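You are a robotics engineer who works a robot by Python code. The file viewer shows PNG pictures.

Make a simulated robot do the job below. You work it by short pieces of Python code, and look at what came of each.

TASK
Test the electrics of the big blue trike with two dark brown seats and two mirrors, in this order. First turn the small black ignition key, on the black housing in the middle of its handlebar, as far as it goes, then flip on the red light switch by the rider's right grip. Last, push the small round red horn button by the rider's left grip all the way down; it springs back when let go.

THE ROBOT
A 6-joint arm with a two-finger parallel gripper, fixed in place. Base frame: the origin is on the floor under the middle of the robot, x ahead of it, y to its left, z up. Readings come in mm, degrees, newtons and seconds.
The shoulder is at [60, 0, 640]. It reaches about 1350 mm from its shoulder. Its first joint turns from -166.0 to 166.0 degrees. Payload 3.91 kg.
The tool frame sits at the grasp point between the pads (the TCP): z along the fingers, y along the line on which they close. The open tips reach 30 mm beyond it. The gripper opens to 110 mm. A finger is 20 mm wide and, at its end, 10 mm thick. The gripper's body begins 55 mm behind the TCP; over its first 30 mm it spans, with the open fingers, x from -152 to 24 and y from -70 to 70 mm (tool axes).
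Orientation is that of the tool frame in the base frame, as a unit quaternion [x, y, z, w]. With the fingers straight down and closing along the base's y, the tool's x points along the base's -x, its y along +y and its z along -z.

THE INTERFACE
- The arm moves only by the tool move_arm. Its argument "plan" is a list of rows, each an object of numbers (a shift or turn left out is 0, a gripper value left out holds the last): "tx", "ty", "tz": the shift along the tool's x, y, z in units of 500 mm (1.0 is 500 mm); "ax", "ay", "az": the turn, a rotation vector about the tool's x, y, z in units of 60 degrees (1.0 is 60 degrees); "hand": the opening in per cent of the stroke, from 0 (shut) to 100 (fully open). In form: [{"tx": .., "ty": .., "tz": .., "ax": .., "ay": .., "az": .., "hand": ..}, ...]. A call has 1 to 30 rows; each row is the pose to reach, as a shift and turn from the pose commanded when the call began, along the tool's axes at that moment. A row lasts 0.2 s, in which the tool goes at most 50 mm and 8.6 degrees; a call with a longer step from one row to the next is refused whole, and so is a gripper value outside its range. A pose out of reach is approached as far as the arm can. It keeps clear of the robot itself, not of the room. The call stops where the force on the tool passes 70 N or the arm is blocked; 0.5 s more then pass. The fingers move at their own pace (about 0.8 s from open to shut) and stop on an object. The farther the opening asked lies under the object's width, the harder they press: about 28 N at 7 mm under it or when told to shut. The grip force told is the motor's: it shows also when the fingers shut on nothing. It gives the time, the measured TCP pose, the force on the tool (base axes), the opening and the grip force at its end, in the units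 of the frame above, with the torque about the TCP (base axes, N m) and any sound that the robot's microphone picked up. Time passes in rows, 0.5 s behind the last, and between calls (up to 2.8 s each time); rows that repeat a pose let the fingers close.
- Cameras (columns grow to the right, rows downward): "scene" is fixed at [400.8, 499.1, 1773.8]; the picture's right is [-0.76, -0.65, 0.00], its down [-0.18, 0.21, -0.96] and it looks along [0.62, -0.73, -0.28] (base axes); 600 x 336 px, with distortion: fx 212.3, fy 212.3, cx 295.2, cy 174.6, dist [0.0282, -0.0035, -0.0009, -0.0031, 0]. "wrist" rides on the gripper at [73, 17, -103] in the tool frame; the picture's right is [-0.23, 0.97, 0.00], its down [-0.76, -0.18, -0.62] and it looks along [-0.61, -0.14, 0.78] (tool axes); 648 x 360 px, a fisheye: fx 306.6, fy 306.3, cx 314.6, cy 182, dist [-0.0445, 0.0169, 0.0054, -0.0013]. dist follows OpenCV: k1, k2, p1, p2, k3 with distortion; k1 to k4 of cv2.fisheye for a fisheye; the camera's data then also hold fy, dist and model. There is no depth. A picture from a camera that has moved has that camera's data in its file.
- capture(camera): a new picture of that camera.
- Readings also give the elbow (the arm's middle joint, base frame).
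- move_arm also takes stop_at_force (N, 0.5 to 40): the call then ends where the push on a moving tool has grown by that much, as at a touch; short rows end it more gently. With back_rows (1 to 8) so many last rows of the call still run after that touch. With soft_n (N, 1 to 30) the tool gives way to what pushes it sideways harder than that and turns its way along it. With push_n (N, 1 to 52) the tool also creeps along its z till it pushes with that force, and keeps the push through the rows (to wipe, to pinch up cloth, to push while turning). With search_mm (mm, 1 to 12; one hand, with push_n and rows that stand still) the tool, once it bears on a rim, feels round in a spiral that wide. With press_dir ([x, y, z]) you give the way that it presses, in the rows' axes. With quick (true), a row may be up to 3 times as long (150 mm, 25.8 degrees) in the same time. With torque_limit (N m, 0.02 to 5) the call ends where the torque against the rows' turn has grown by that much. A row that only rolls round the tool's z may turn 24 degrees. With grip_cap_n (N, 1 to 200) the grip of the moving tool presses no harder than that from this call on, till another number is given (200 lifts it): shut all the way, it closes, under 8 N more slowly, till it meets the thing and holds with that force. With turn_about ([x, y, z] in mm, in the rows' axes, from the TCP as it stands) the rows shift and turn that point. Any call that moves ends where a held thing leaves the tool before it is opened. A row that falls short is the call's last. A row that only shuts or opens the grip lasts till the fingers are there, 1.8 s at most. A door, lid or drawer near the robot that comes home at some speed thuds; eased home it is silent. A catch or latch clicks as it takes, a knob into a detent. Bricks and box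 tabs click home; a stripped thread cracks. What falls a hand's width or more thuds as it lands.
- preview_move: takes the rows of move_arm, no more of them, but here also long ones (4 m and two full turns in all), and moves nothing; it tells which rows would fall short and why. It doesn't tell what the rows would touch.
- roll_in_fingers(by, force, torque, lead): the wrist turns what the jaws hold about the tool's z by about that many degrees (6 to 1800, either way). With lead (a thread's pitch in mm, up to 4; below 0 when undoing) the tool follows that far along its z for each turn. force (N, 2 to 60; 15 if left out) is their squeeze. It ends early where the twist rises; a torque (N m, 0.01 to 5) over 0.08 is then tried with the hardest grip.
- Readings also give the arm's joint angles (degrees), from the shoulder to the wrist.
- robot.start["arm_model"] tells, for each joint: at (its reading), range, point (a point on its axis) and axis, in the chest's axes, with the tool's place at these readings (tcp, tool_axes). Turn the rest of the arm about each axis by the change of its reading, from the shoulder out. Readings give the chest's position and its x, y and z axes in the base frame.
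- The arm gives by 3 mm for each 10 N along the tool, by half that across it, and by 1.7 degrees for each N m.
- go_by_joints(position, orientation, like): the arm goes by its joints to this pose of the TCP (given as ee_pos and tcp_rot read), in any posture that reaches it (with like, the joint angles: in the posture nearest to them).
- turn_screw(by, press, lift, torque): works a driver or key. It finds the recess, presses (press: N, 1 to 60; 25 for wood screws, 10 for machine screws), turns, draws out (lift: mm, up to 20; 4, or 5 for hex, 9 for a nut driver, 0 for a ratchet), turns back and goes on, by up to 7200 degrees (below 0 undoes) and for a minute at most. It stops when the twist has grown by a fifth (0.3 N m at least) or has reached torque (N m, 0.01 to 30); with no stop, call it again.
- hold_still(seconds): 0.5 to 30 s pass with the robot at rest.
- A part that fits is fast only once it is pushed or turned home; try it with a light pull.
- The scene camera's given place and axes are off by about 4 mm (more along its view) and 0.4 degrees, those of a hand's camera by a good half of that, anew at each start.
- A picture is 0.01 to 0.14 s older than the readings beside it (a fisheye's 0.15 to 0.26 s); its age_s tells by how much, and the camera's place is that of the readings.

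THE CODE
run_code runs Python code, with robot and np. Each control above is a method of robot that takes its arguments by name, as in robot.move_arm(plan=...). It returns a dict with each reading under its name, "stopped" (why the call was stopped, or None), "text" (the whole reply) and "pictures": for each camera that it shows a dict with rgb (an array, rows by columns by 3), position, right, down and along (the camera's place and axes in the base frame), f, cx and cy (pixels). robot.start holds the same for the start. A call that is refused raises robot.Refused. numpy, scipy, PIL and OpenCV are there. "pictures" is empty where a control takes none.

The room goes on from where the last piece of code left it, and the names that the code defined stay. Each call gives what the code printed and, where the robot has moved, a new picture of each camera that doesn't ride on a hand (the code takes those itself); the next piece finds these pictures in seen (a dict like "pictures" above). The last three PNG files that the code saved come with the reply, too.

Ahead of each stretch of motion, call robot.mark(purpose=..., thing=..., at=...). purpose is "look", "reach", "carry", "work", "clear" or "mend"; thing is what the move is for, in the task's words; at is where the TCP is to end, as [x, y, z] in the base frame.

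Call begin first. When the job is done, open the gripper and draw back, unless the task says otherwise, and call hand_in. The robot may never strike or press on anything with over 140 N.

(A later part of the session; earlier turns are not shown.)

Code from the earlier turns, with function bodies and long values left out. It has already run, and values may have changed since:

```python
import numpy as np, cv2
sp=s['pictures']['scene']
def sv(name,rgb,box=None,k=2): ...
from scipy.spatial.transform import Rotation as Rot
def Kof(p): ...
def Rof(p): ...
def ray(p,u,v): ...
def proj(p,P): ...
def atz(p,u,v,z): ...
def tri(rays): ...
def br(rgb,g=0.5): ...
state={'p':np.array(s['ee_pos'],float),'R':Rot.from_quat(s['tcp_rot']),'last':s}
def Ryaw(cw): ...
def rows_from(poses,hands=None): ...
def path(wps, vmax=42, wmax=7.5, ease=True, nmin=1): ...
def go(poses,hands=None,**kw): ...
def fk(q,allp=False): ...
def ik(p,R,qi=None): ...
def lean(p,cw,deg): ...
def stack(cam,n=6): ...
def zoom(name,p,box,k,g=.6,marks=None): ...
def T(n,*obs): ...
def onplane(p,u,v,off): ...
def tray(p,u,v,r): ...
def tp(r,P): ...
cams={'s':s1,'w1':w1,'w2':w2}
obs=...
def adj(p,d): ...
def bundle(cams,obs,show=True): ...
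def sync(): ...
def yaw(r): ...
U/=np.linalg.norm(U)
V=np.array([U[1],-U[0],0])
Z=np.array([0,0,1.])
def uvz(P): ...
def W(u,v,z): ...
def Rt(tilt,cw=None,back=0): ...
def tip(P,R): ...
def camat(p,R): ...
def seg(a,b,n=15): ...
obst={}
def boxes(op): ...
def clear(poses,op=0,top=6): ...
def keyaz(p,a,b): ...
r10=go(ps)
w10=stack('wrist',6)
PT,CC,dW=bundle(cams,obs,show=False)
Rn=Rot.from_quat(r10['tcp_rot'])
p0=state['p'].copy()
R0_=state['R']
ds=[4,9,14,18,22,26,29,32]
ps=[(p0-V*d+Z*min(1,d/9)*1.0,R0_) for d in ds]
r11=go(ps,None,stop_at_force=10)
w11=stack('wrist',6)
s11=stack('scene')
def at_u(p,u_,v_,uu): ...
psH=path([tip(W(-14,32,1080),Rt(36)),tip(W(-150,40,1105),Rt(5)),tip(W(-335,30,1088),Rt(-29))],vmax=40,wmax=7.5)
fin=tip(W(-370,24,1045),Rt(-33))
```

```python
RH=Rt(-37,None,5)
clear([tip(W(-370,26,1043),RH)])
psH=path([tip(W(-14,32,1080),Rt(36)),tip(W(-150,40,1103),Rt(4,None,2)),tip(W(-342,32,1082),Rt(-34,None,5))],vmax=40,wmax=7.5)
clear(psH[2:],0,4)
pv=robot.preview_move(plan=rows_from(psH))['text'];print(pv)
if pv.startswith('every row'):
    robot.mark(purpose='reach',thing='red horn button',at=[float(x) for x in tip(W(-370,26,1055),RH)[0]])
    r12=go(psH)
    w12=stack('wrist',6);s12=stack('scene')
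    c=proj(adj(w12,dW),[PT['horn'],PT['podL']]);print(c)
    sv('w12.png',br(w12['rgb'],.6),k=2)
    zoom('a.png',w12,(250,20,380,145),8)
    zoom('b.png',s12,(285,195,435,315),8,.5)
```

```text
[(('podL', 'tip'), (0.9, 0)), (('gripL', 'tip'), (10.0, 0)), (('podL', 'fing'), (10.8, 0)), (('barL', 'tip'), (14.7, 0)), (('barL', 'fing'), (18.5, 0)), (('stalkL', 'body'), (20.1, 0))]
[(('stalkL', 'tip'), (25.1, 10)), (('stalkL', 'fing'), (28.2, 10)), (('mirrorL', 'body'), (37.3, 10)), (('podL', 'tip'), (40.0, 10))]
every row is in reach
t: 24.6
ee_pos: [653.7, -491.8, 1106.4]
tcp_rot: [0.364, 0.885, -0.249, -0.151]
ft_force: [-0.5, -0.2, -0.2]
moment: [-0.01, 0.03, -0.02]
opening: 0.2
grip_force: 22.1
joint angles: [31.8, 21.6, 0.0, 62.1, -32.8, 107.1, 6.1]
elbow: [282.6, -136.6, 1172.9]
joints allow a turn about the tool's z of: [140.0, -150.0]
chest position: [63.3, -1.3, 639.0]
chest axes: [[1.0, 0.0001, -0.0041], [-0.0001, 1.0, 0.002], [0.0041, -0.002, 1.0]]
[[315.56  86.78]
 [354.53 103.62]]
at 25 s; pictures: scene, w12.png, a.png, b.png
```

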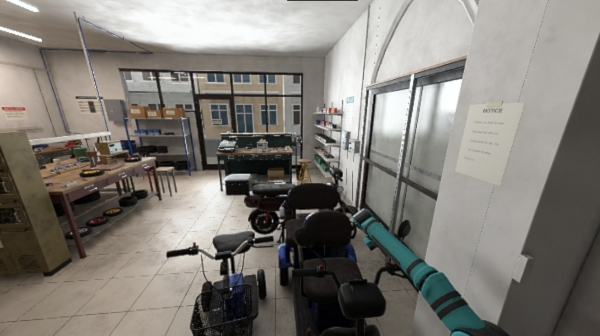

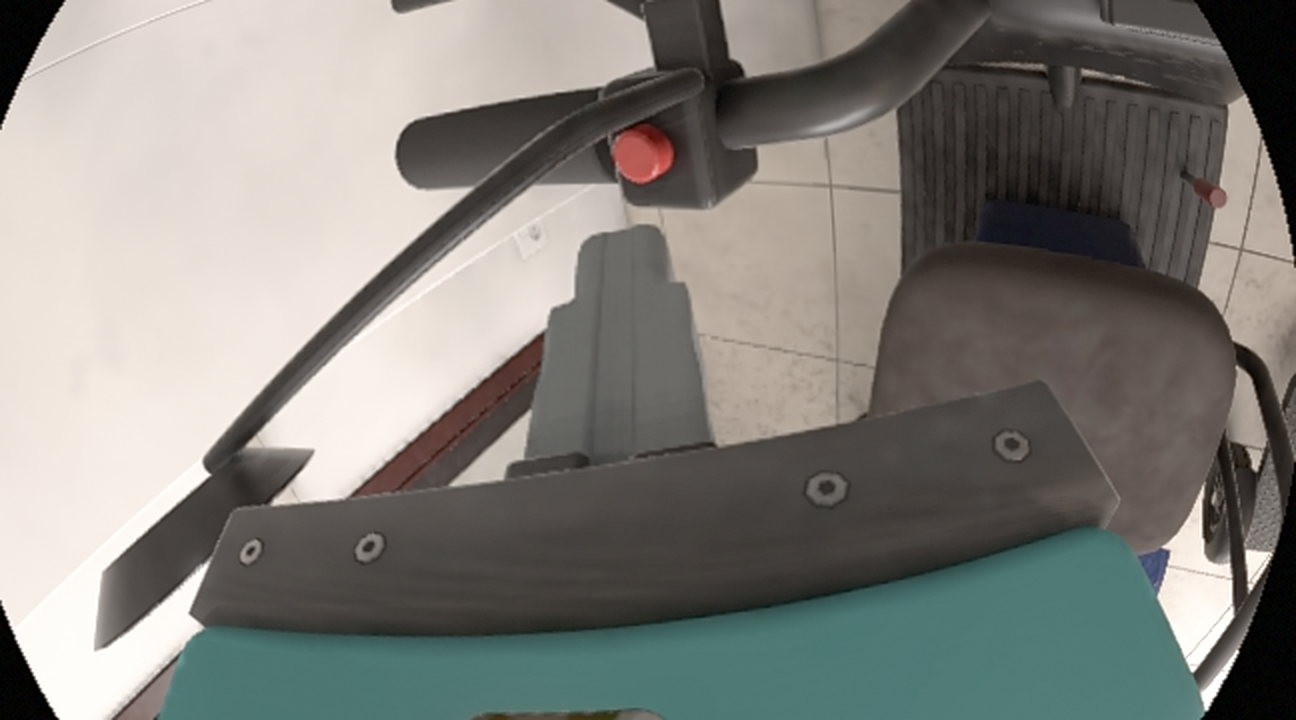

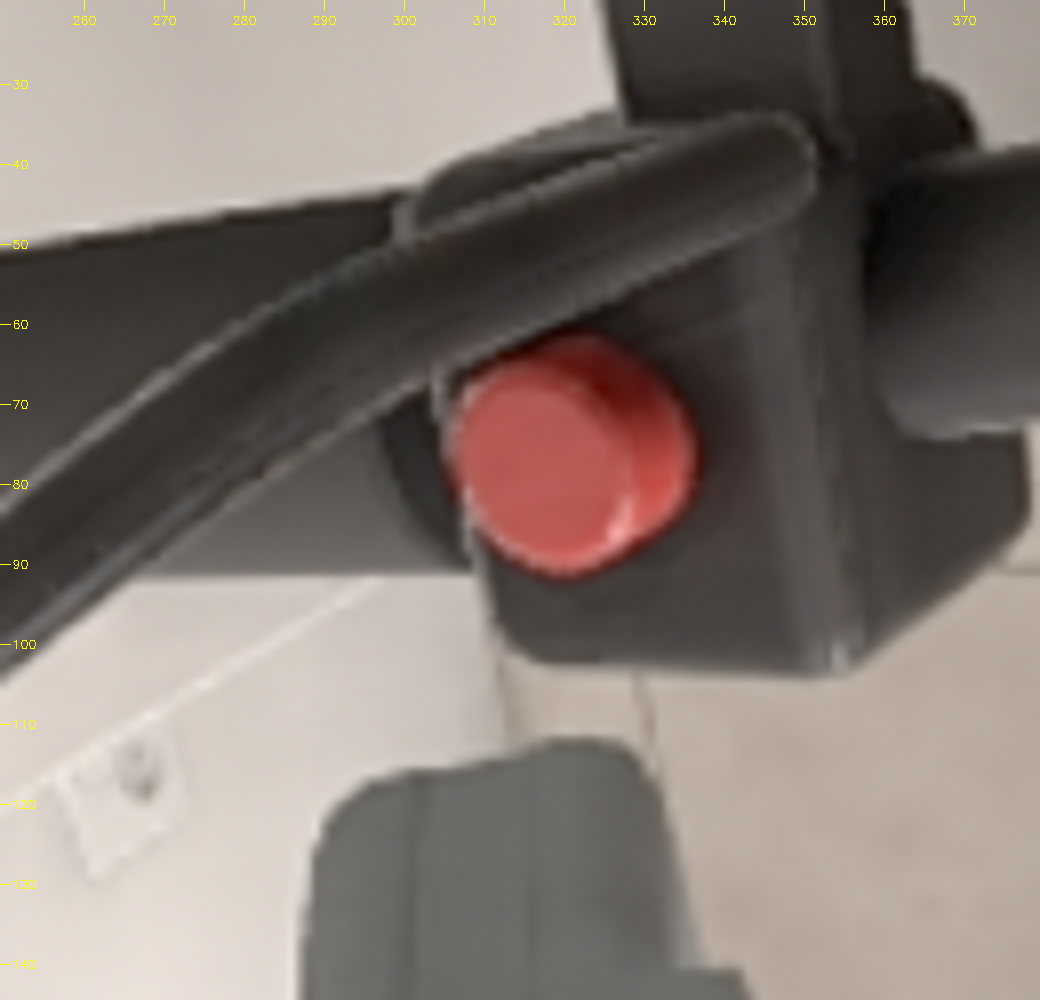

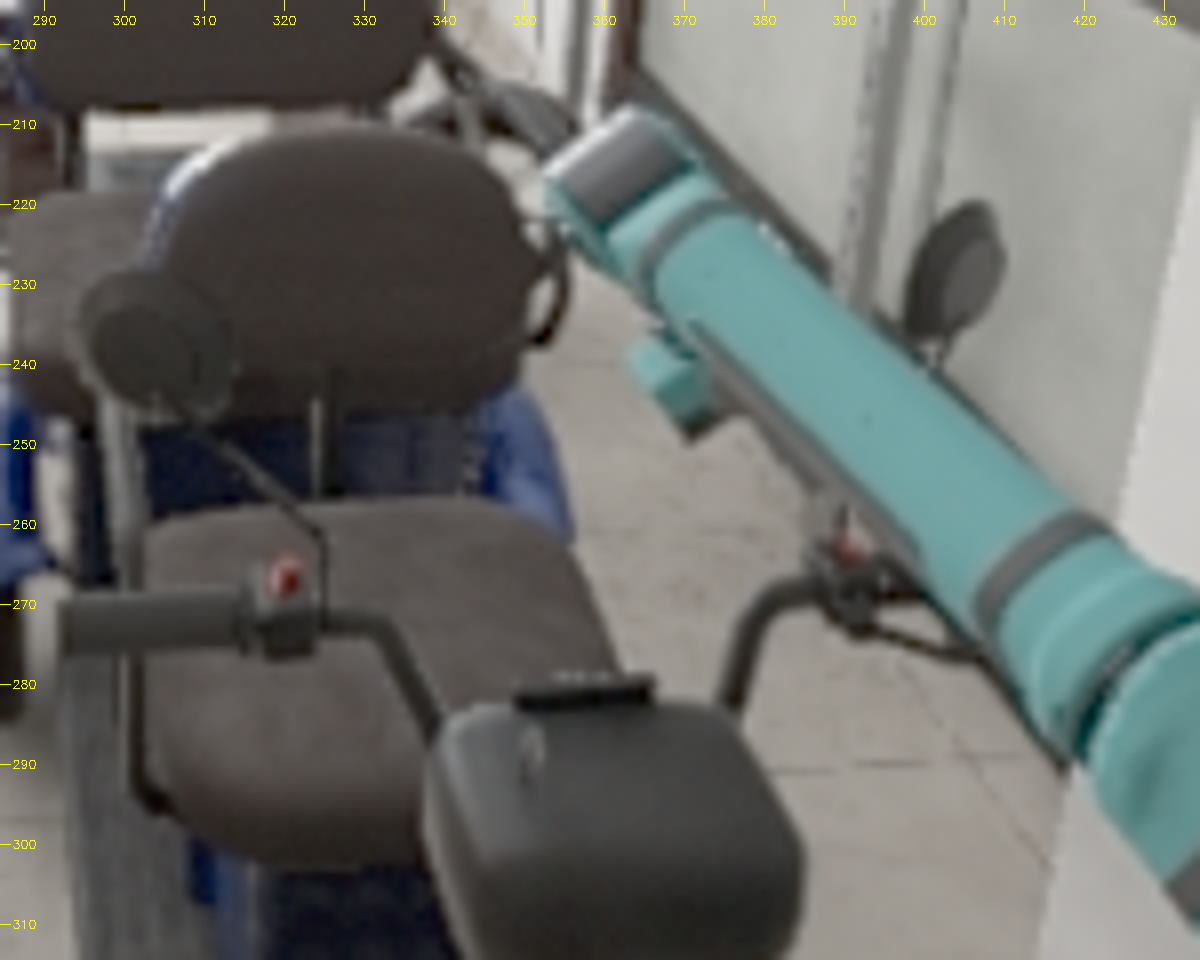

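```python
cams['w12']=w12
obs['horn']=[('w1',205.8,235.5),('w2',41.3,177),('s',391,262.3),('w12',317.3,77.8)]
obs['podL'].append(('w12',354.5,103.3))
obs['stL0']=[('w1',213,218),('w2',52,156),('w12',346.5,39.5)]
obs['gripLe']=[('w1',130,227),('w12',200,77),('s',419,266)]
PT,CC,dW=bundle(cams,obs,show=False)
for n in ('horn','podL','stL0','gripLe','podR_ri','swhub'): print(n,PT[n],uvz(PT[n]),np.round([np.linalg.norm(proj(CC[c],PT[n])[0]-[u,v]) for c,u,v in obs[n]],1))
print(dW)
c12=CC['w12'];hz=PT['horn'][2]
for uv in [(305.3,76),(329,79),(316,64.3),(319.5,91.5)]: print(uv,uvz(atz(c12,*uv,hz)))
for z in (hz-6,hz-8,hz-10): print(z,[uvz(atz(c12,*uv,z)) for uv in [(337,77),(323,61),(313,101)]])
print('tip',uvz(tp(r12,[0,0,30])))
```

```text
horn [ 617.01 -500.62 1050.53] [-356.92   16.6  1050.53] [0.7 1.  0.9 0.2]
podL [ 641.54 -504.12 1039.05] [-341.59   36.06 1039.05] [0.1 0.2 0.2 0.2]
stL0 [ 615.38 -474.03 1041.21] [-339.76   -3.77 1041.21] [1.2 0.9 0.6]
gripLe [ 507.36 -606.86 1027.86] [-509.6    17.85 1027.86] [3.6 1.  0.4]
podR_ri [ 871.98 -273.47 1038.37] [ -15.64   28.11 1038.37] [0.7 0.6 1.3 0.3]
swhub [ 868.02 -248.22 1042.52] [  -1.09    7.09 1042.52] [0.  0.1]
[ 0.96  0.55  2.48 -0.06 -0.02  0.03]
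(305.3, 76) [-365.25   15.37 1050.53]
(329, 79) [-349.04   17.13 1050.53]
(316, 64.3) [-356.01    8.25 1050.53]
(319.5, 91.5) [-357.16   25.05 1050.53]
1044.5259645557326 [array([-347.48,   17.78, 1044.53]), array([-355.11,    7.92, 1044.53]), array([-368.02,   34.08, 1044.53])]
1042.5259645557326 [array([-348.78,   18.43, 1042.53]), array([-356.52,    8.43, 1042.53]), array([-369.61,   34.95, 1042.53])]
1040.5259645557326 [array([-350.08,   19.08, 1040.53]), array([-357.92,    8.95, 1040.53]), array([-371.2 ,   35.83, 1040.53])]
tip [-340.86   33.43 1081.49]
at 25 s; pictures: none, as the robot has not moved
```

```python
stL=[W(-339.5,-3.7,1040),W(-340.5,1.7,1085),W(-436,13,1183)]
print(proj(c12,stL),'seen about (346,40),(287,63),(106,232)')
print(at_u(c12,287,63,-341),at_u(c12,106,232,-436))
obst['stalkL']=(np.r_[seg(stL[0],stL[1]),seg(stL[1],stL[2],25)],4)
obst['podL']=(np.array([W(u,v,1040) for u in np.linspace(-372,-342,7) for v in np.linspace(-5,36,9)]),0)
RH=Rt(-36,None,5)
clear([tip(W(-364,21.5,1049),RH)])
sync()
ps=path([tip(W(-359,24,1069),RH),tip(W(-364,21.5,1061),RH)],vmax=12,wmax=3)
clear(ps)
r13=go(ps)
print('tip',uvz(tp(r13,[0,0,30])))
w13=stack('wrist',6)
print(proj(adj(w13,dW),[PT['horn'],PT['podL']]))
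sv('w13.png',br(w13['rgb'],.6),k=2)
zoom('a.png',w13,(255,50,385,175),8)
```

```text
[[347.41  39.12]
 [298.59  70.65]
 [ 66.65 172.37]] seen about (346,40),(287,63),(106,232)
[-341.     -3.69 1090.84] [-436.     58.55 1181.48]
[(('podL', 'tip'), (2.5, 0)), (('stalkL', 'fing'), (6.6, 0)), (('stalkL', 'tip'), (10.3, 0)), (('podL', 'fing'), (14.7, 0)), (('barL', 'tip'), (15.0, 0)), (('gripL', 'tip'), (17.4, 0))]
[(('stalkL', 'fing'), (5.4, 2)), (('stalkL', 'tip'), (8.9, 2)), (('podL', 'tip'), (14.3, 2)), (('mirrorL', 'body'), (25.9, 2)), (('barL', 'tip'), (26.0, 2)), (('podL', 'fing'), (26.4, 2))]
t: 25.7
ee_pos: [627.8, -499.9, 1085.1]
tcp_rot: [0.36, 0.878, -0.269, -0.162]
ft_force: [-0.4, 0.3, 0.1]
moment: [0.01, 0.01, -0.02]
opening: 0.2
grip_force: 21.9
joint angles: [32.7, 19.5, 0.0, 68.0, -34.9, 104.1, 6.8]
elbow: [264.6, -134.4, 1182.7]
joints allow a turn about the tool's z of: [150.0, -160.0]
chest position: [63.1, -1.3, 639.0]
chest axes: [[1.0, 0.0, -0.0039], [0.0, 1.0, 0.0021], [0.0039, -0.0021, 1.0]]
tip [-366.38   21.35 1061.02]
[[339.9  113.34]
 [381.38 142.67]]
at 26 s; pictures: scene, w13.png, a.png
```

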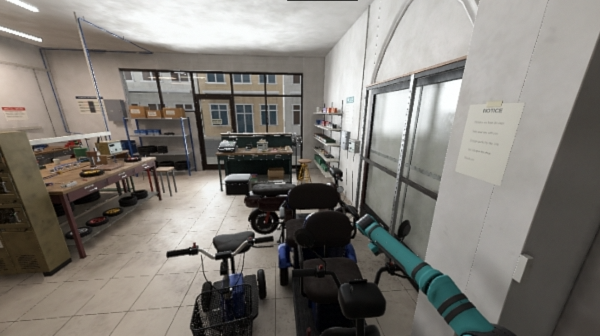

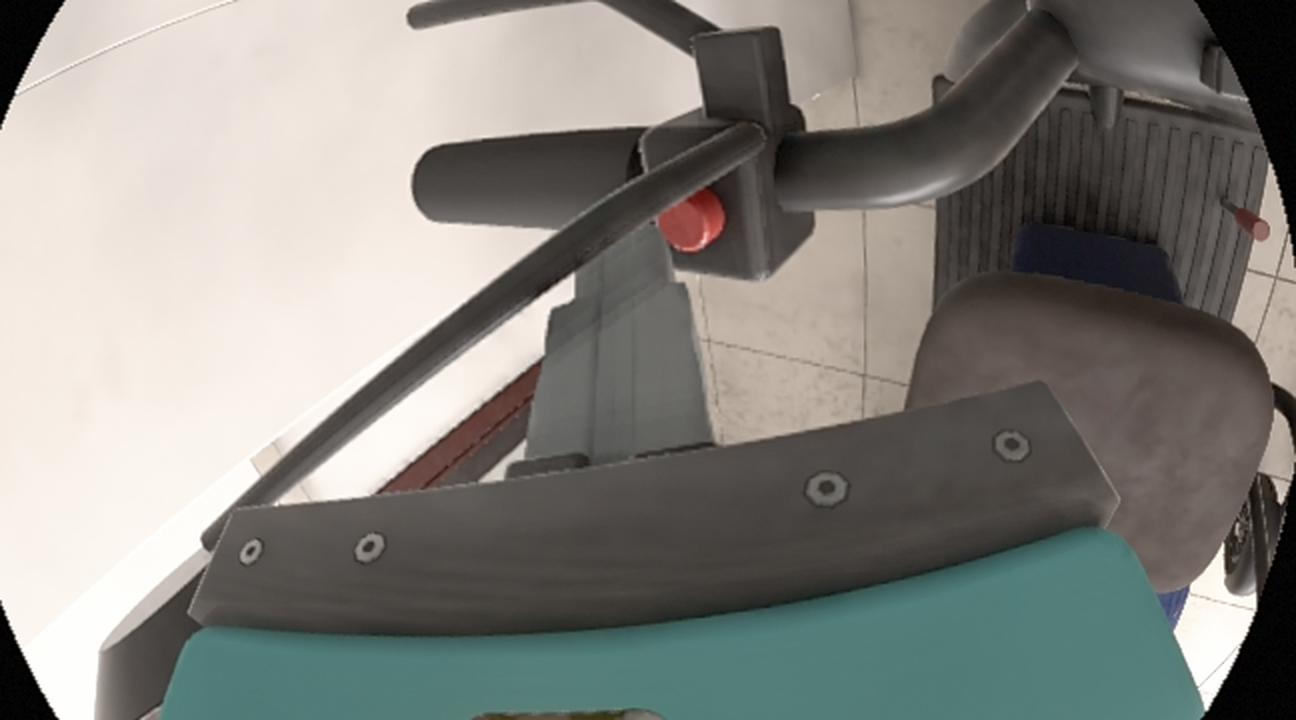

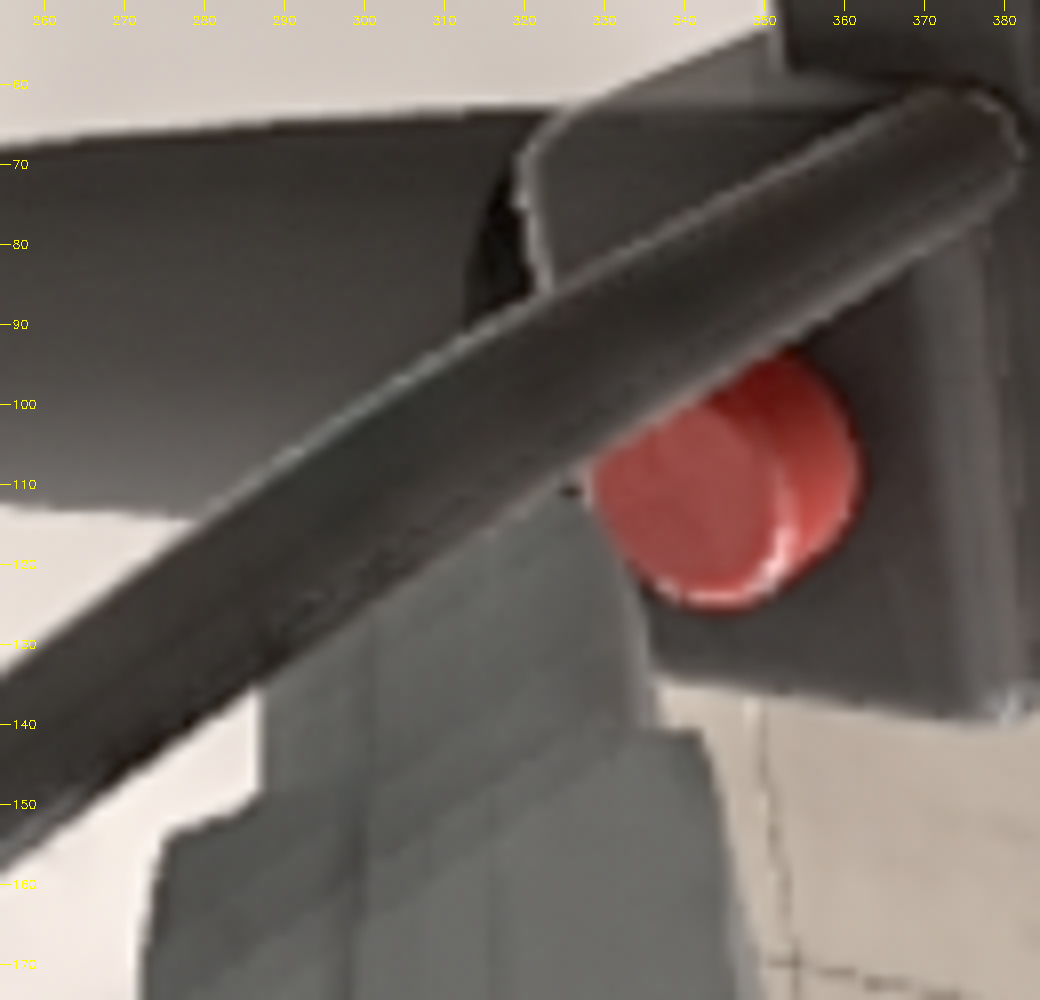

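```python
c13=adj(w13,dW)
zoom('a.png',w13,(40,190,200,360),6)
zoom('b.png',w12,(40,190,200,360),6)
top=T('stalk top',(c12,105.5,231),(c13,104.5,271),(CC['s'],402.3,235.5));print(uvz(top))
bend=T('bend',(c12,287,63),(c13,303,108));print(uvz(bend))
print('horn now',uvz(atz(c13,341.3,110.5,1050.5)))
# stalk as the meeting line of view planes
def plane(c,a,b):
    o,d1=ray(c,*a);_,d2=ray(c,*b);n=np.cross(d1,d2);return o,n/np.linalg.norm(n)
pl=[plane(c12,(250,93),(130,207)),plane(c13,(270,135),(135,241)),plane(CC['s'],(392.5,254.5),(401.3,238.5)),plane(CC['w2'],(10,195),(2,205))]
for z in (1100,1130,1160,1185):
    A=np.array([n for o,n in pl[:3]]+[[0,0,10]]);b=np.array([o@n for o,n in pl[:3]]+[10*z]);X=np.linalg.lstsq(A,b,rcond=None)[0];print(uvz(X),A@X-b)
obst['stalkL']=(np.r_[seg(W(-339.5,-3.7,1040),W(-341,-3,1088)),seg(W(-341,-3,1088),top,25)],4)
clear([tip(W(-365,21,1061),RH)]);clear([tip(W(-365,21,1047),RH)])
```

```text
stalk top [ 594.2  -568.65 1180.57] [1.4 3.7 2.7]
[-420.38   50.11 1180.57]
bend [ 613.19 -476.82 1089.3 ] [0.7 0.7]
[-343.27   -3.26 1089.3 ]
horn now [-355.87   14.99 1050.5 ]
[-349.36    2.03 1100.  ] [ 0.31 -0.37  0.07 -0.  ]
[-375.65   19.48 1130.  ] [ 1.06 -1.27  0.25 -0.01]
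[-401.93   36.93 1160.  ] [ 1.82 -2.18  0.42 -0.01]
[-423.84   51.48 1185.  ] [ 2.45 -2.93  0.57 -0.02]
[(('stalkL', 'fing'), (2.0, 0)), (('stalkL', 'tip'), (11.9, 0)), (('podL', 'tip'), (14.3, 0)), (('mirrorL', 'body'), (25.0, 0)), (('stalkL', 'body'), (26.3, 0)), (('barL', 'tip'), (26.3, 0))]
[(('podL', 'tip'), (0.5, 0)), (('stalkL', 'fing'), (6.0, 0)), (('stalkL', 'tip'), (12.2, 0)), (('podL', 'fing'), (12.6, 0)), (('barL', 'tip'), (13.7, 0)), (('gripL', 'tip'), (15.1, 0))]
at 26 s; pictures: a.png, b.png
```

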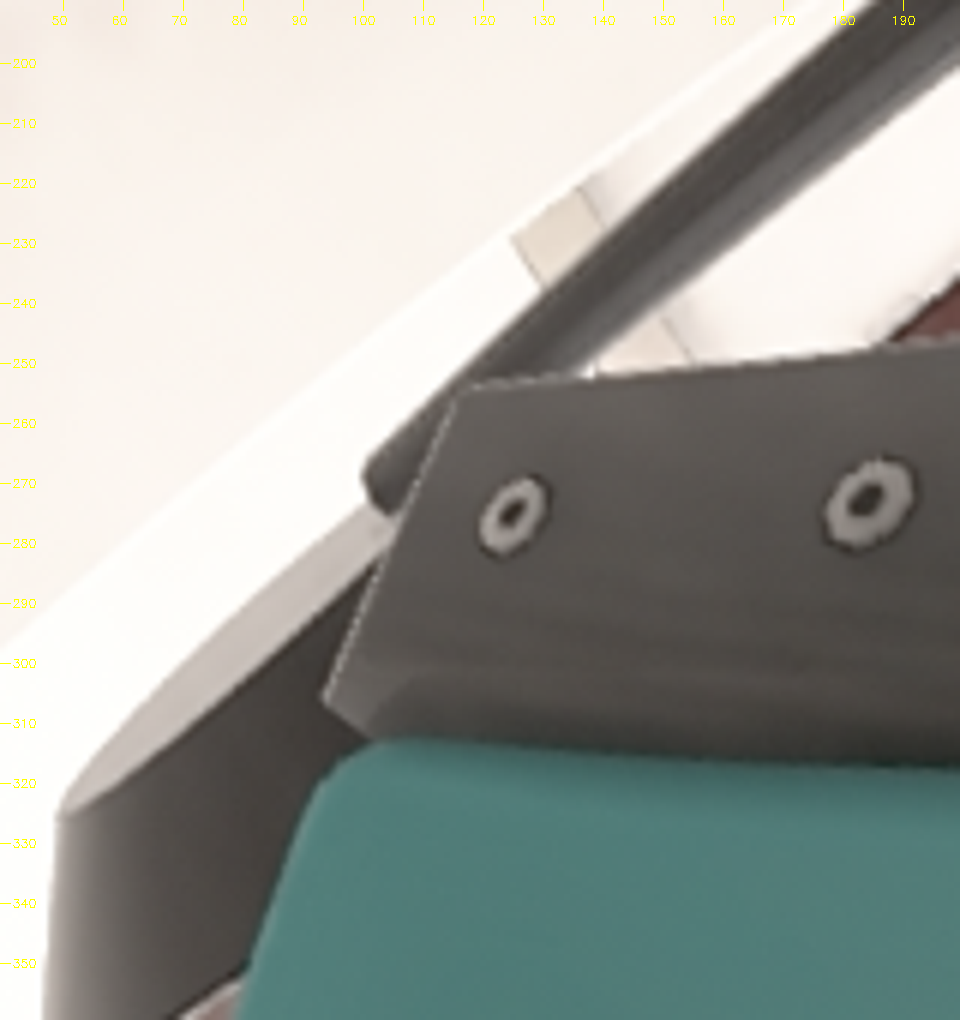

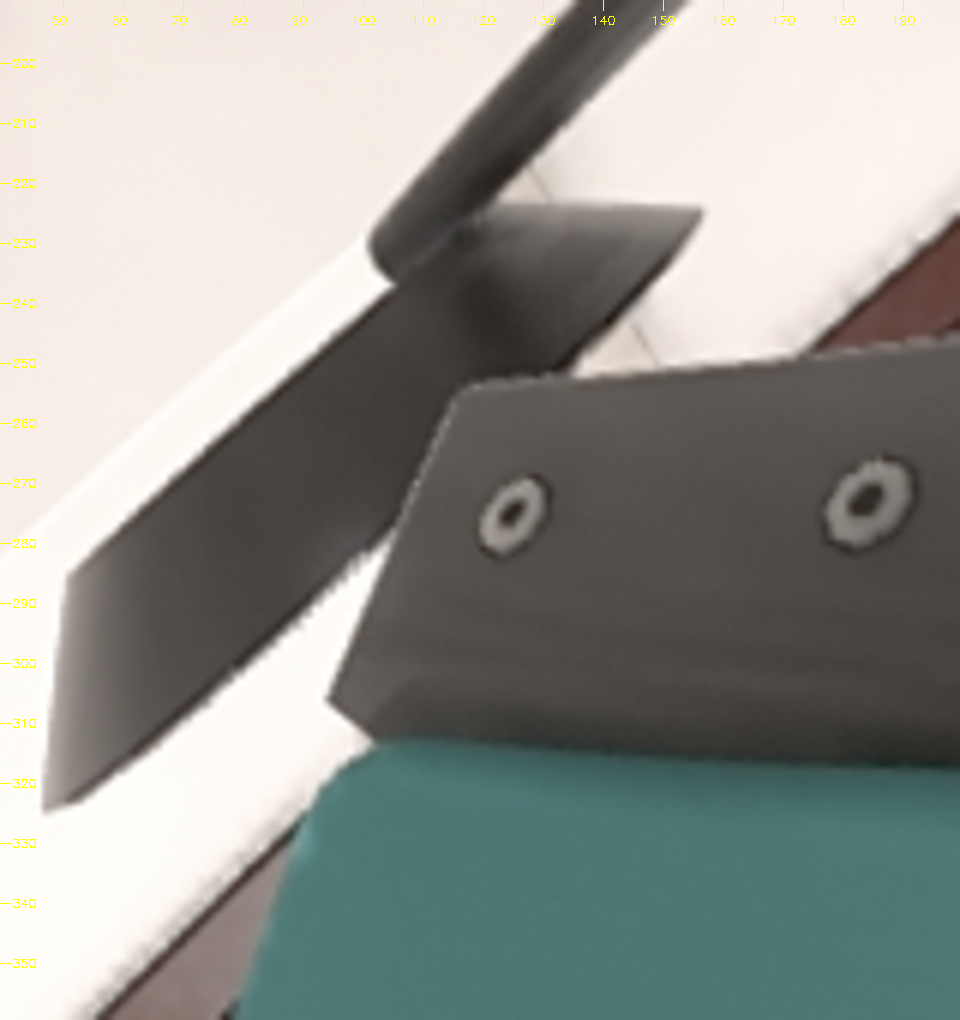

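```python
sync();p0=state['p'].copy();R0_=state['R'];pH0=p0.copy()
ds=[2.5,5,7,8.5,10,11.5,13]
ps=[(p0-Z*d+U*2.0*min(1,d/5),R0_) for d in ds]
ps+= [ps[-1]]
robot.mark(purpose='work',thing='red horn button',at=[float(x) for x in ps[-1][0]])
r14=go(ps,None,stop_at_force=20)
print('tip',uvz(tp(r14,[0,0,30])))
w14=stack('wrist',6)
sv('w14.png',br(w14['rgb'],.6),k=2)
zoom('a.png',w14,(255,50,385,175),8)
```

```text
t: 27.6
ee_pos: [630.0, -496.8, 1075.5]
tcp_rot: [0.361, 0.878, -0.269, -0.161]
ft_force: [1.2, -3.7, 4.5]
moment: [-0.13, 0.0, 0.0]
opening: 0.2
grip_force: 22.3
joint angles: [32.4, 19.3, 0.0, 69.4, -34.9, 103.0, 7.8]
elbow: [261.2, -127.5, 1186.5]
joints allow a turn about the tool's z of: [150.0, -160.0]
chest position: [63.0, -1.4, 639.1]
chest axes: [[1.0, -0.0001, -0.0038], [0.0001, 1.0, 0.0021], [0.0038, -0.0021, 1.0]]
heard: click
tip [-362.63   20.66 1051.4 ]
at 28 s; pictures: scene, w14.png, a.png
```

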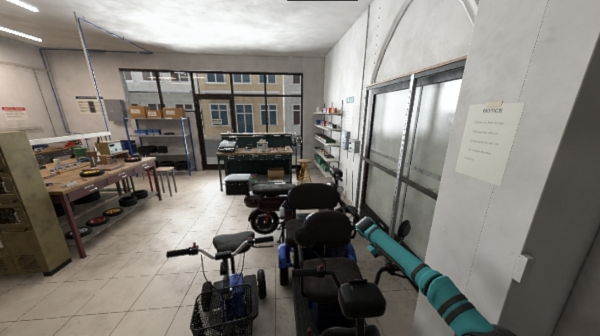

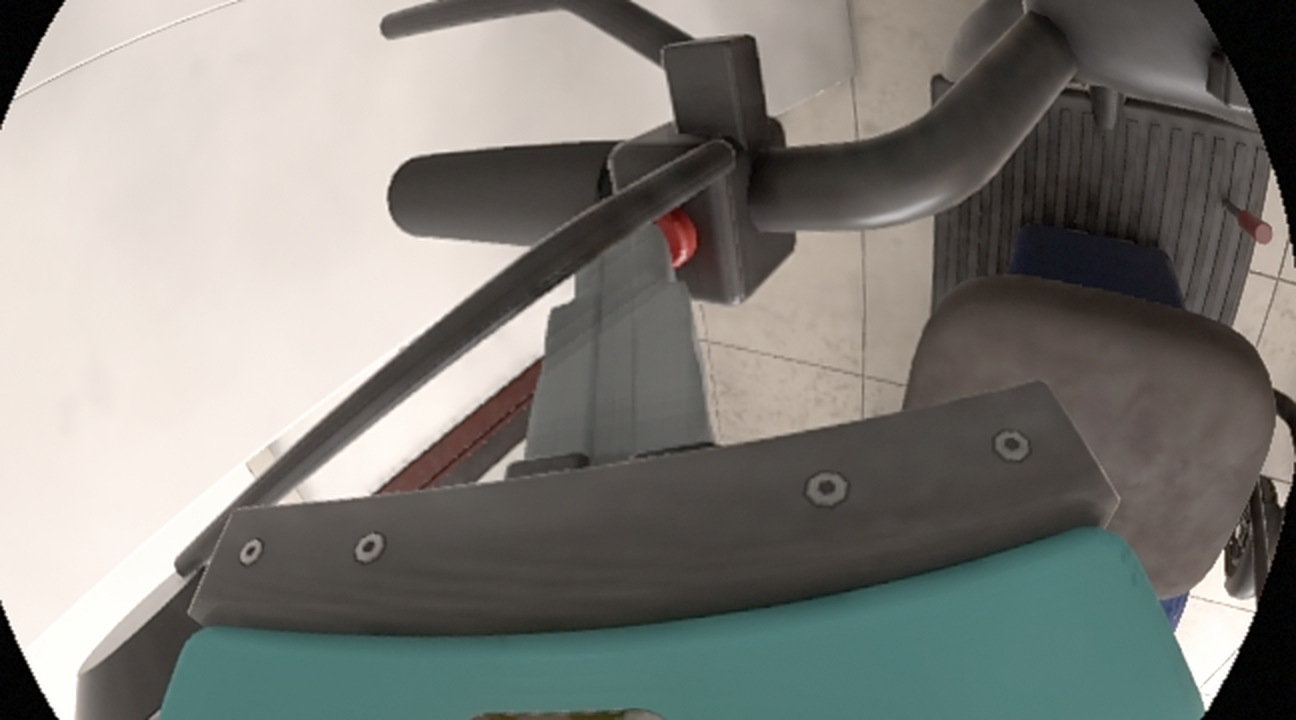

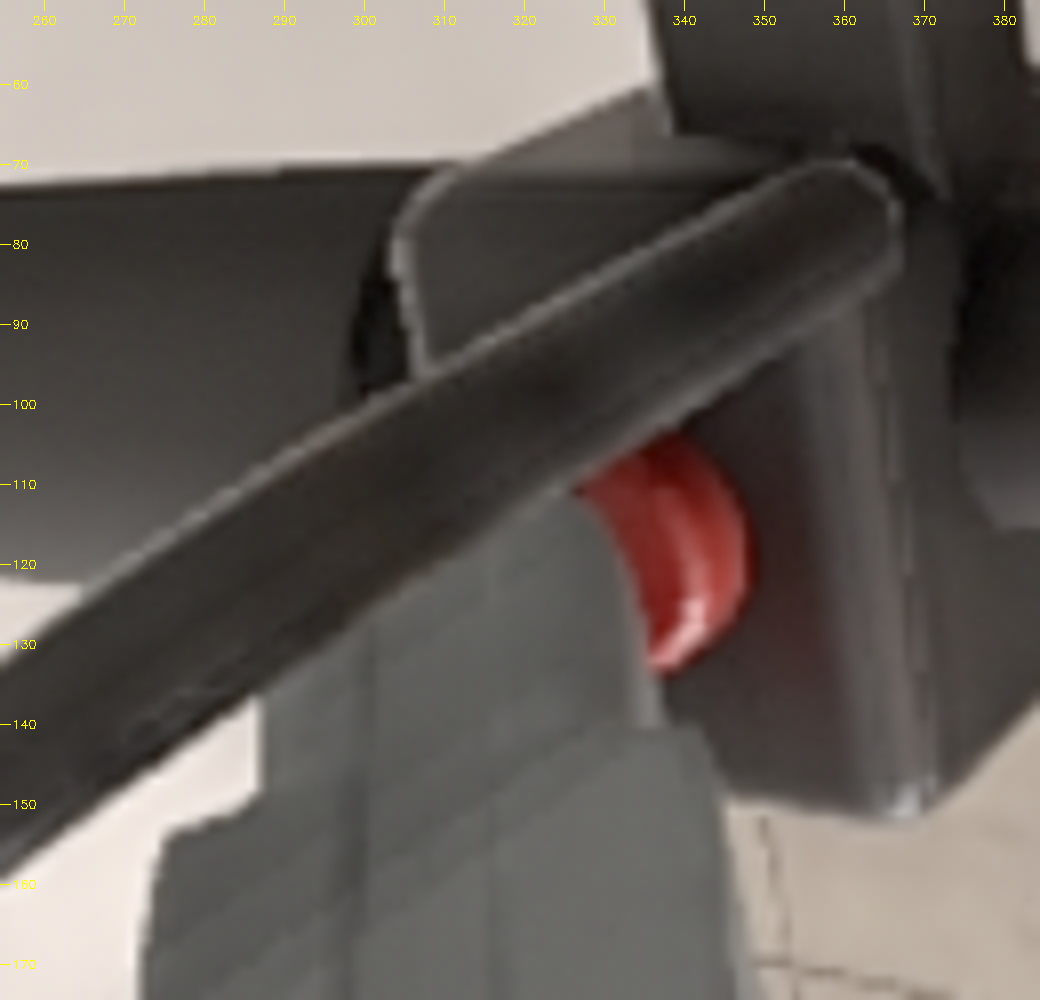

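```python
p0=state['p'].copy();R0_=state['R']
ps=[(p0-Z*d,R0_) for d in (1.3,2.6,3.8,3.8)]
r15=go(ps,None,stop_at_force=18)
print('tip',uvz(tp(r15,[0,0,30])))
w15=stack('wrist',6)
zoom('a.png',w15,(255,50,385,175),8)
```

```text
t: 28.6
ee_pos: [629.7, -497.0, 1072.8]
tcp_rot: [0.36, 0.878, -0.272, -0.16]
ft_force: [1.4, -4.4, 12.9]
moment: [-0.18, 0.12, 0.06]
opening: 0.2
grip_force: 22.1
joint angles: [32.4, 19.3, 0.0, 69.6, -35.2, 102.8, 8.0]
elbow: [261.1, -128.2, 1182.5]
joints allow a turn about the tool's z of: [150.0, -170.0]
chest position: [62.8, -1.3, 639.1]
chest axes: [[1.0, -0.0001, -0.0034], [0.0001, 1.0, 0.0019], [0.0034, -0.0019, 1.0]]
tip [-363.1    20.74 1048.77]
at 29 s; pictures: scene, a.png
```

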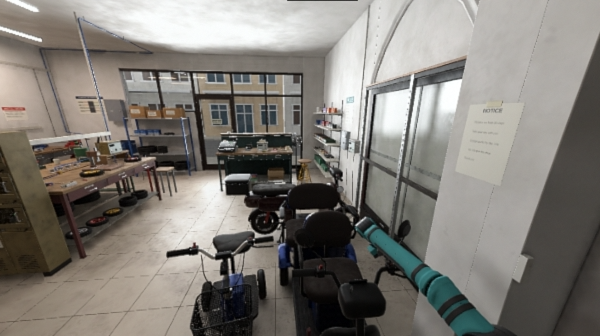

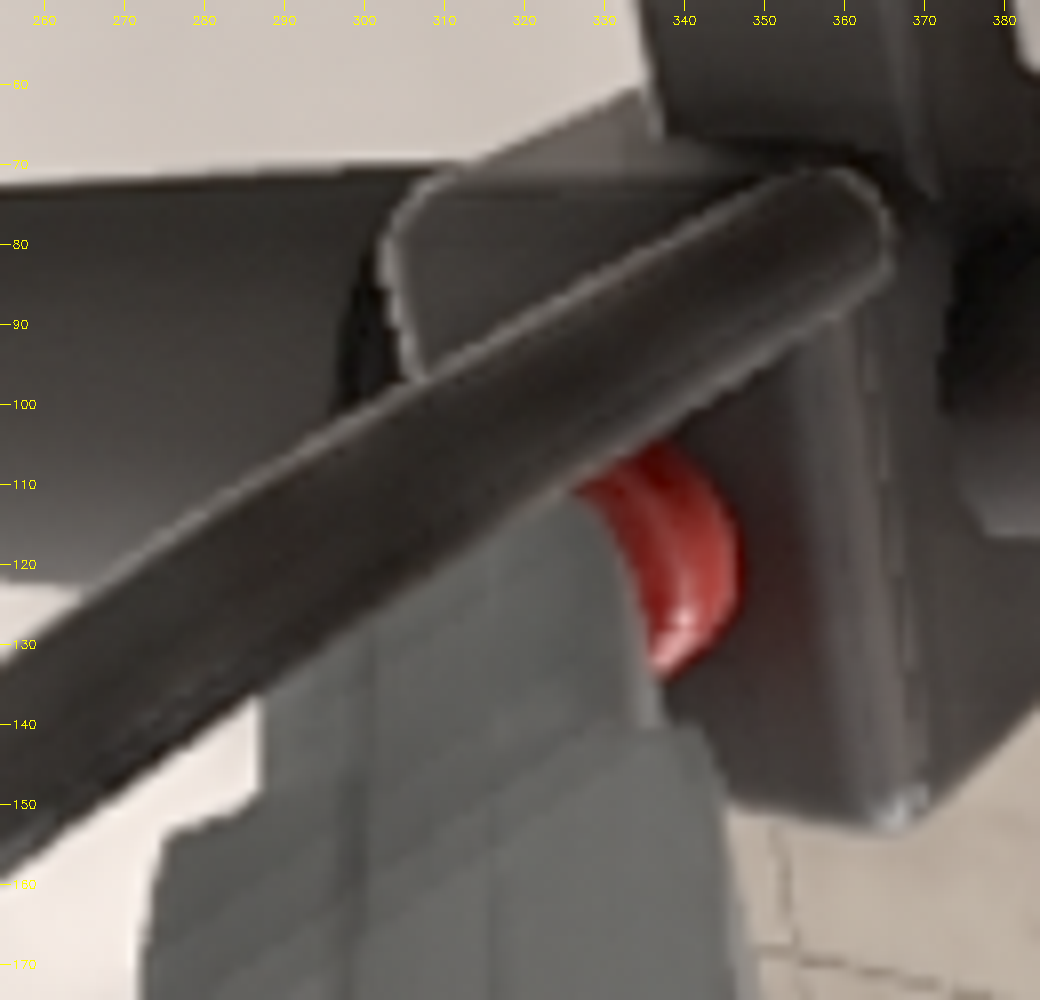

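```python
sync()
ps=path([tip(W(-360,25,1061),RH),tip(W(-335,36,1085),Rt(-34,None,4)),tip(W(-215,15,1175),Rt(-8))],vmax=32,wmax=6)
ps=[tip(W(-362.5,22,1054),RH)]+ps
hands=[]
for p,R in ps:
    u_=uvz(p+R.apply([0,0,30]))[0];hands.append(float(np.clip((u_+310)/70*100,0,100)))
for (p,R),h in zip(ps,hands):
    print(uvz(p+R.apply([0,0,30])),h,end=' ');clear([(p,R)],h*1.1,2)
pv=robot.preview_move(plan=rows_from(ps,hands))['text'];print(pv)
```

```text
[-362.5   22.  1054. ] 0.0 [(('stalkL', 'fing'), (5.5, 0)), (('podL', 'tip'), (7.7, 0))]
[-360.71   24.32 1059.28] 0.0 [(('stalkL', 'fing'), (6.6, 0)), (('podL', 'tip'), (12.7, 0))]
[-346.65   32.17 1075.4 ] 0.0 [(('stalkL', 'fing'), (13.2, 0)), (('stalkL', 'tip'), (17.2, 0))]
[-325.34   37.87 1094.15] 0.0 [(('stalkL', 'tip'), (26.0, 0)), (('stalkL', 'fing'), (33.3, 0))]
[-303.14   39.38 1113.12] 9.801851953290079 [(('stalkL', 'tip'), (44.0, 0)), (('stalkL', 'fing'), (55.9, 0))]
[-279.66   37.38 1131.09] 43.34490443328126 [(('stalkL', 'tip'), (59.5, 0)), (('stalkL', 'fing'), (72.8, 0))]
[-256.57   32.17 1147.42] 76.33027425641217 [(('stalkL', 'tip'), (73.4, 0)), (('mirrorL', 'fing'), (84.3, 0))]
[-235.82   24.85 1161.38] 100.0 [(('stalkL', 'tip'), (85.9, 0)), (('mirrorL', 'fing'), (87.6, 0))]
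[-221.43   18.32 1170.82] 100.0 [(('stalkL', 'tip'), (99.3, 0)), (('mirrorL', 'fing'), (99.5, 0))]
[-215.   15. 1175.] 100.0 [(('mirrorL', 'fing'), (105.1, 0)), (('stalkL', 'tip'), (105.3, 0))]
every row is in reach
at 29 s; pictures: scene
```

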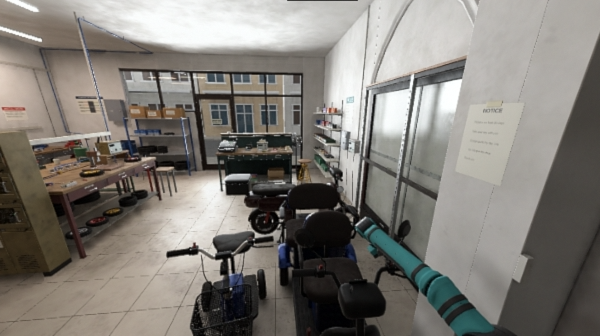

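```python
ps=path([tip(W(-360,25,1061),RH),tip(W(-335,35,1085),Rt(-34,None,4)),tip(W(-270,20,1135),Rt(-20,None,2)),tip(W(-200,-60,1185),Rt(-4))],vmax=34,wmax=6)
ps=[tip(W(-362.5,22,1054),RH)]+ps
hands=[]
for p,R in ps:
    u_=uvz(p+R.apply([0,0,30]))[0];hands.append(float(np.clip((u_+310)/80*100,0,100)))
for (p,R),h in zip(ps,hands):
    print(uvz(p+R.apply([0,0,30])),round(h),end=' ');clear([(p,R)],h*1.1,1)
pv=robot.preview_move(plan=rows_from(ps,hands))['text'];print(pv)
if pv.startswith('every row'):
    robot.mark(purpose='clear',thing='red horn button',at=[float(x) for x in ps[-1][0]])
    r16=go(ps,hands)
    w16=stack('wrist',6);s16=stack('scene')
    sv('w16.png',br(w16['rgb'],.6),k=2)
    zoom('b.png',s16,(285,195,435,315),8,.5)
    print(proj(adj(w16,dW),[PT['horn'],PT['swhub'],[710,-266,1014]]))
```

```text
[-362.5   22.  1054. ] 0 [(('stalkL', 'fing'), (5.5, 0))]
[-360.5    24.53 1059.81] 0 [(('stalkL', 'fing'), (6.7, 0))]
[-345.13   32.34 1076.54] 0 [(('stalkL', 'fing'), (13.8, 0))]
[-322.12   35.83 1096.29] 0 [(('stalkL', 'tip'), (26.5, 0))]
[-297.78   32.94 1114.19] 15 [(('stalkL', 'tip'), (43.8, 0))]
[-275.94   24.41 1130.09] 43 [(('stalkL', 'tip'), (58.1, 0))]
[-256.19    7.42 1146.56] 67 [(('stalkL', 'tip'), (72.9, 0))]
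[-236.68  -11.91 1161.26] 92 [(('stalkL', 'tip'), (87.0, 0))]
[-218.16  -33.49 1173.84] 100 [(('stalkL', 'tip'), (106.8, 0))]
[-205.47  -51.26 1181.77] 100 [(('stalkL', 'tip'), (123.5, 0))]
[-200.  -60. 1185.] 100 [(('stalkL', 'tip'), (131.2, 0))]
every row is in reach
t: 31.4
ee_pos: [681.3, -337.7, 1211.3]
tcp_rot: [0.392, 0.919, -0.033, -0.017]
ft_force: [0.6, -0.1, -0.3]
moment: [0.0, 0.0, -0.03]
opening: 110.2
grip_force: 0.1
joint angles: [27.4, 15.5, 0.0, 55.6, -4.1, 110.2, 17.4]
elbow: [241.3, -91.7, 1201.0]
joints allow a turn about the tool's z of: [120.0, -160.0]
chest position: [63.1, -1.0, 639.0]
chest axes: [[1.0, 0.0, -0.0038], [0.0, 1.0, 0.0015], [0.0038, -0.0015, 1.0]]
[[202.03 154.76]
 [521.97  97.22]
 [394.59   7.36]]
at 31 s; pictures: scene, w16.png, b.png
```

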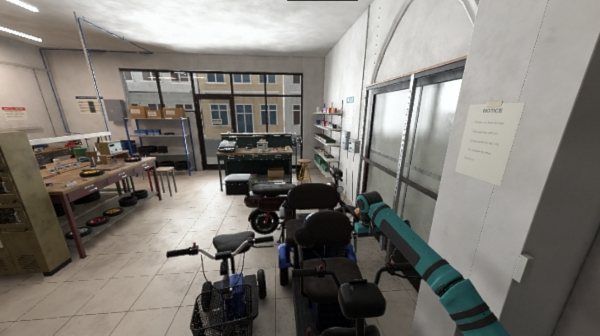

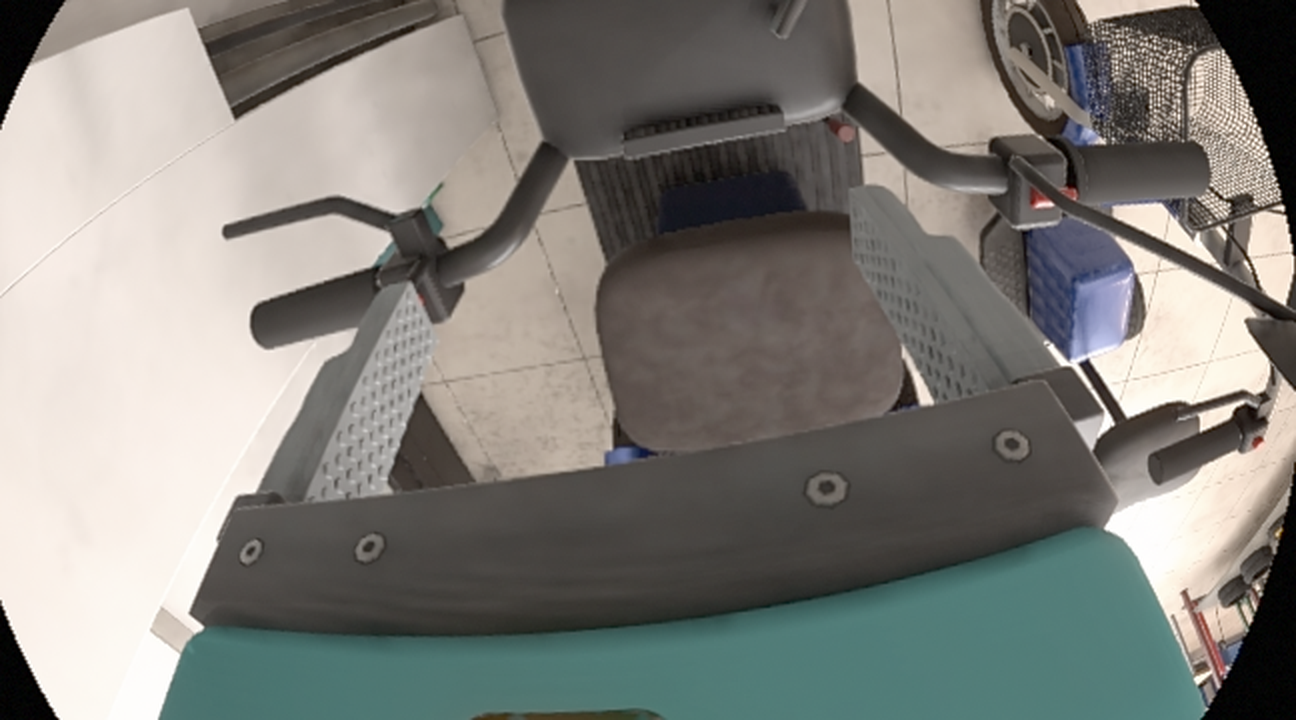

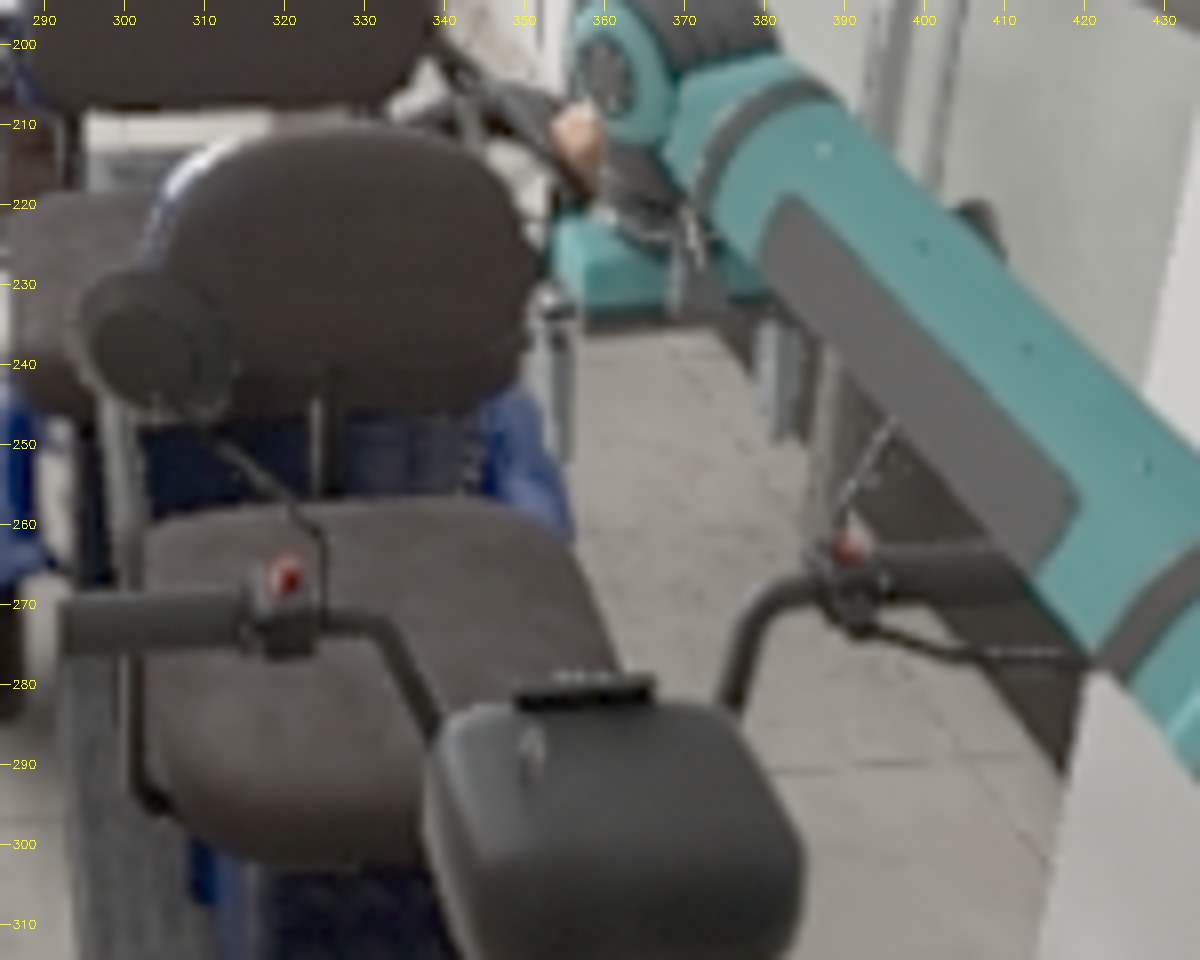

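```python
c16=adj(w16,dW)
print('key',keyaz(c16,(397,1),(390,17)))
print('lever tip',at_u(c16,537,97,5))
a=np.hstack([br(sp['rgb'])[205:336,150:440],br(s16['rgb'])[205:336,150:440]])
sv('cmp.png',a,k=3)
zoom('a.png',w16,(485,55,565,125),11)
zoom('b.png',s16,(380,248,405,275),24,.6);zoom('c.png',s12,(380,248,405,275),24,.6)
sv('d.png',np.hstack([br(p['rgb'],.6)[252:274,381:403] for p in (sp,s12,s16)]),k=16)
import os;os.remove('b.png');os.remove('c.png')
```

```text
key (array([ 708.18, -259.26, 1014.  ]), array([ 712.01, -276.85, 1014.  ]), np.float64(-77.70207756593385))
lever tip [   5.     -2.58 1063.27]
at 31 s; pictures: cmp.png, a.png, d.png
```

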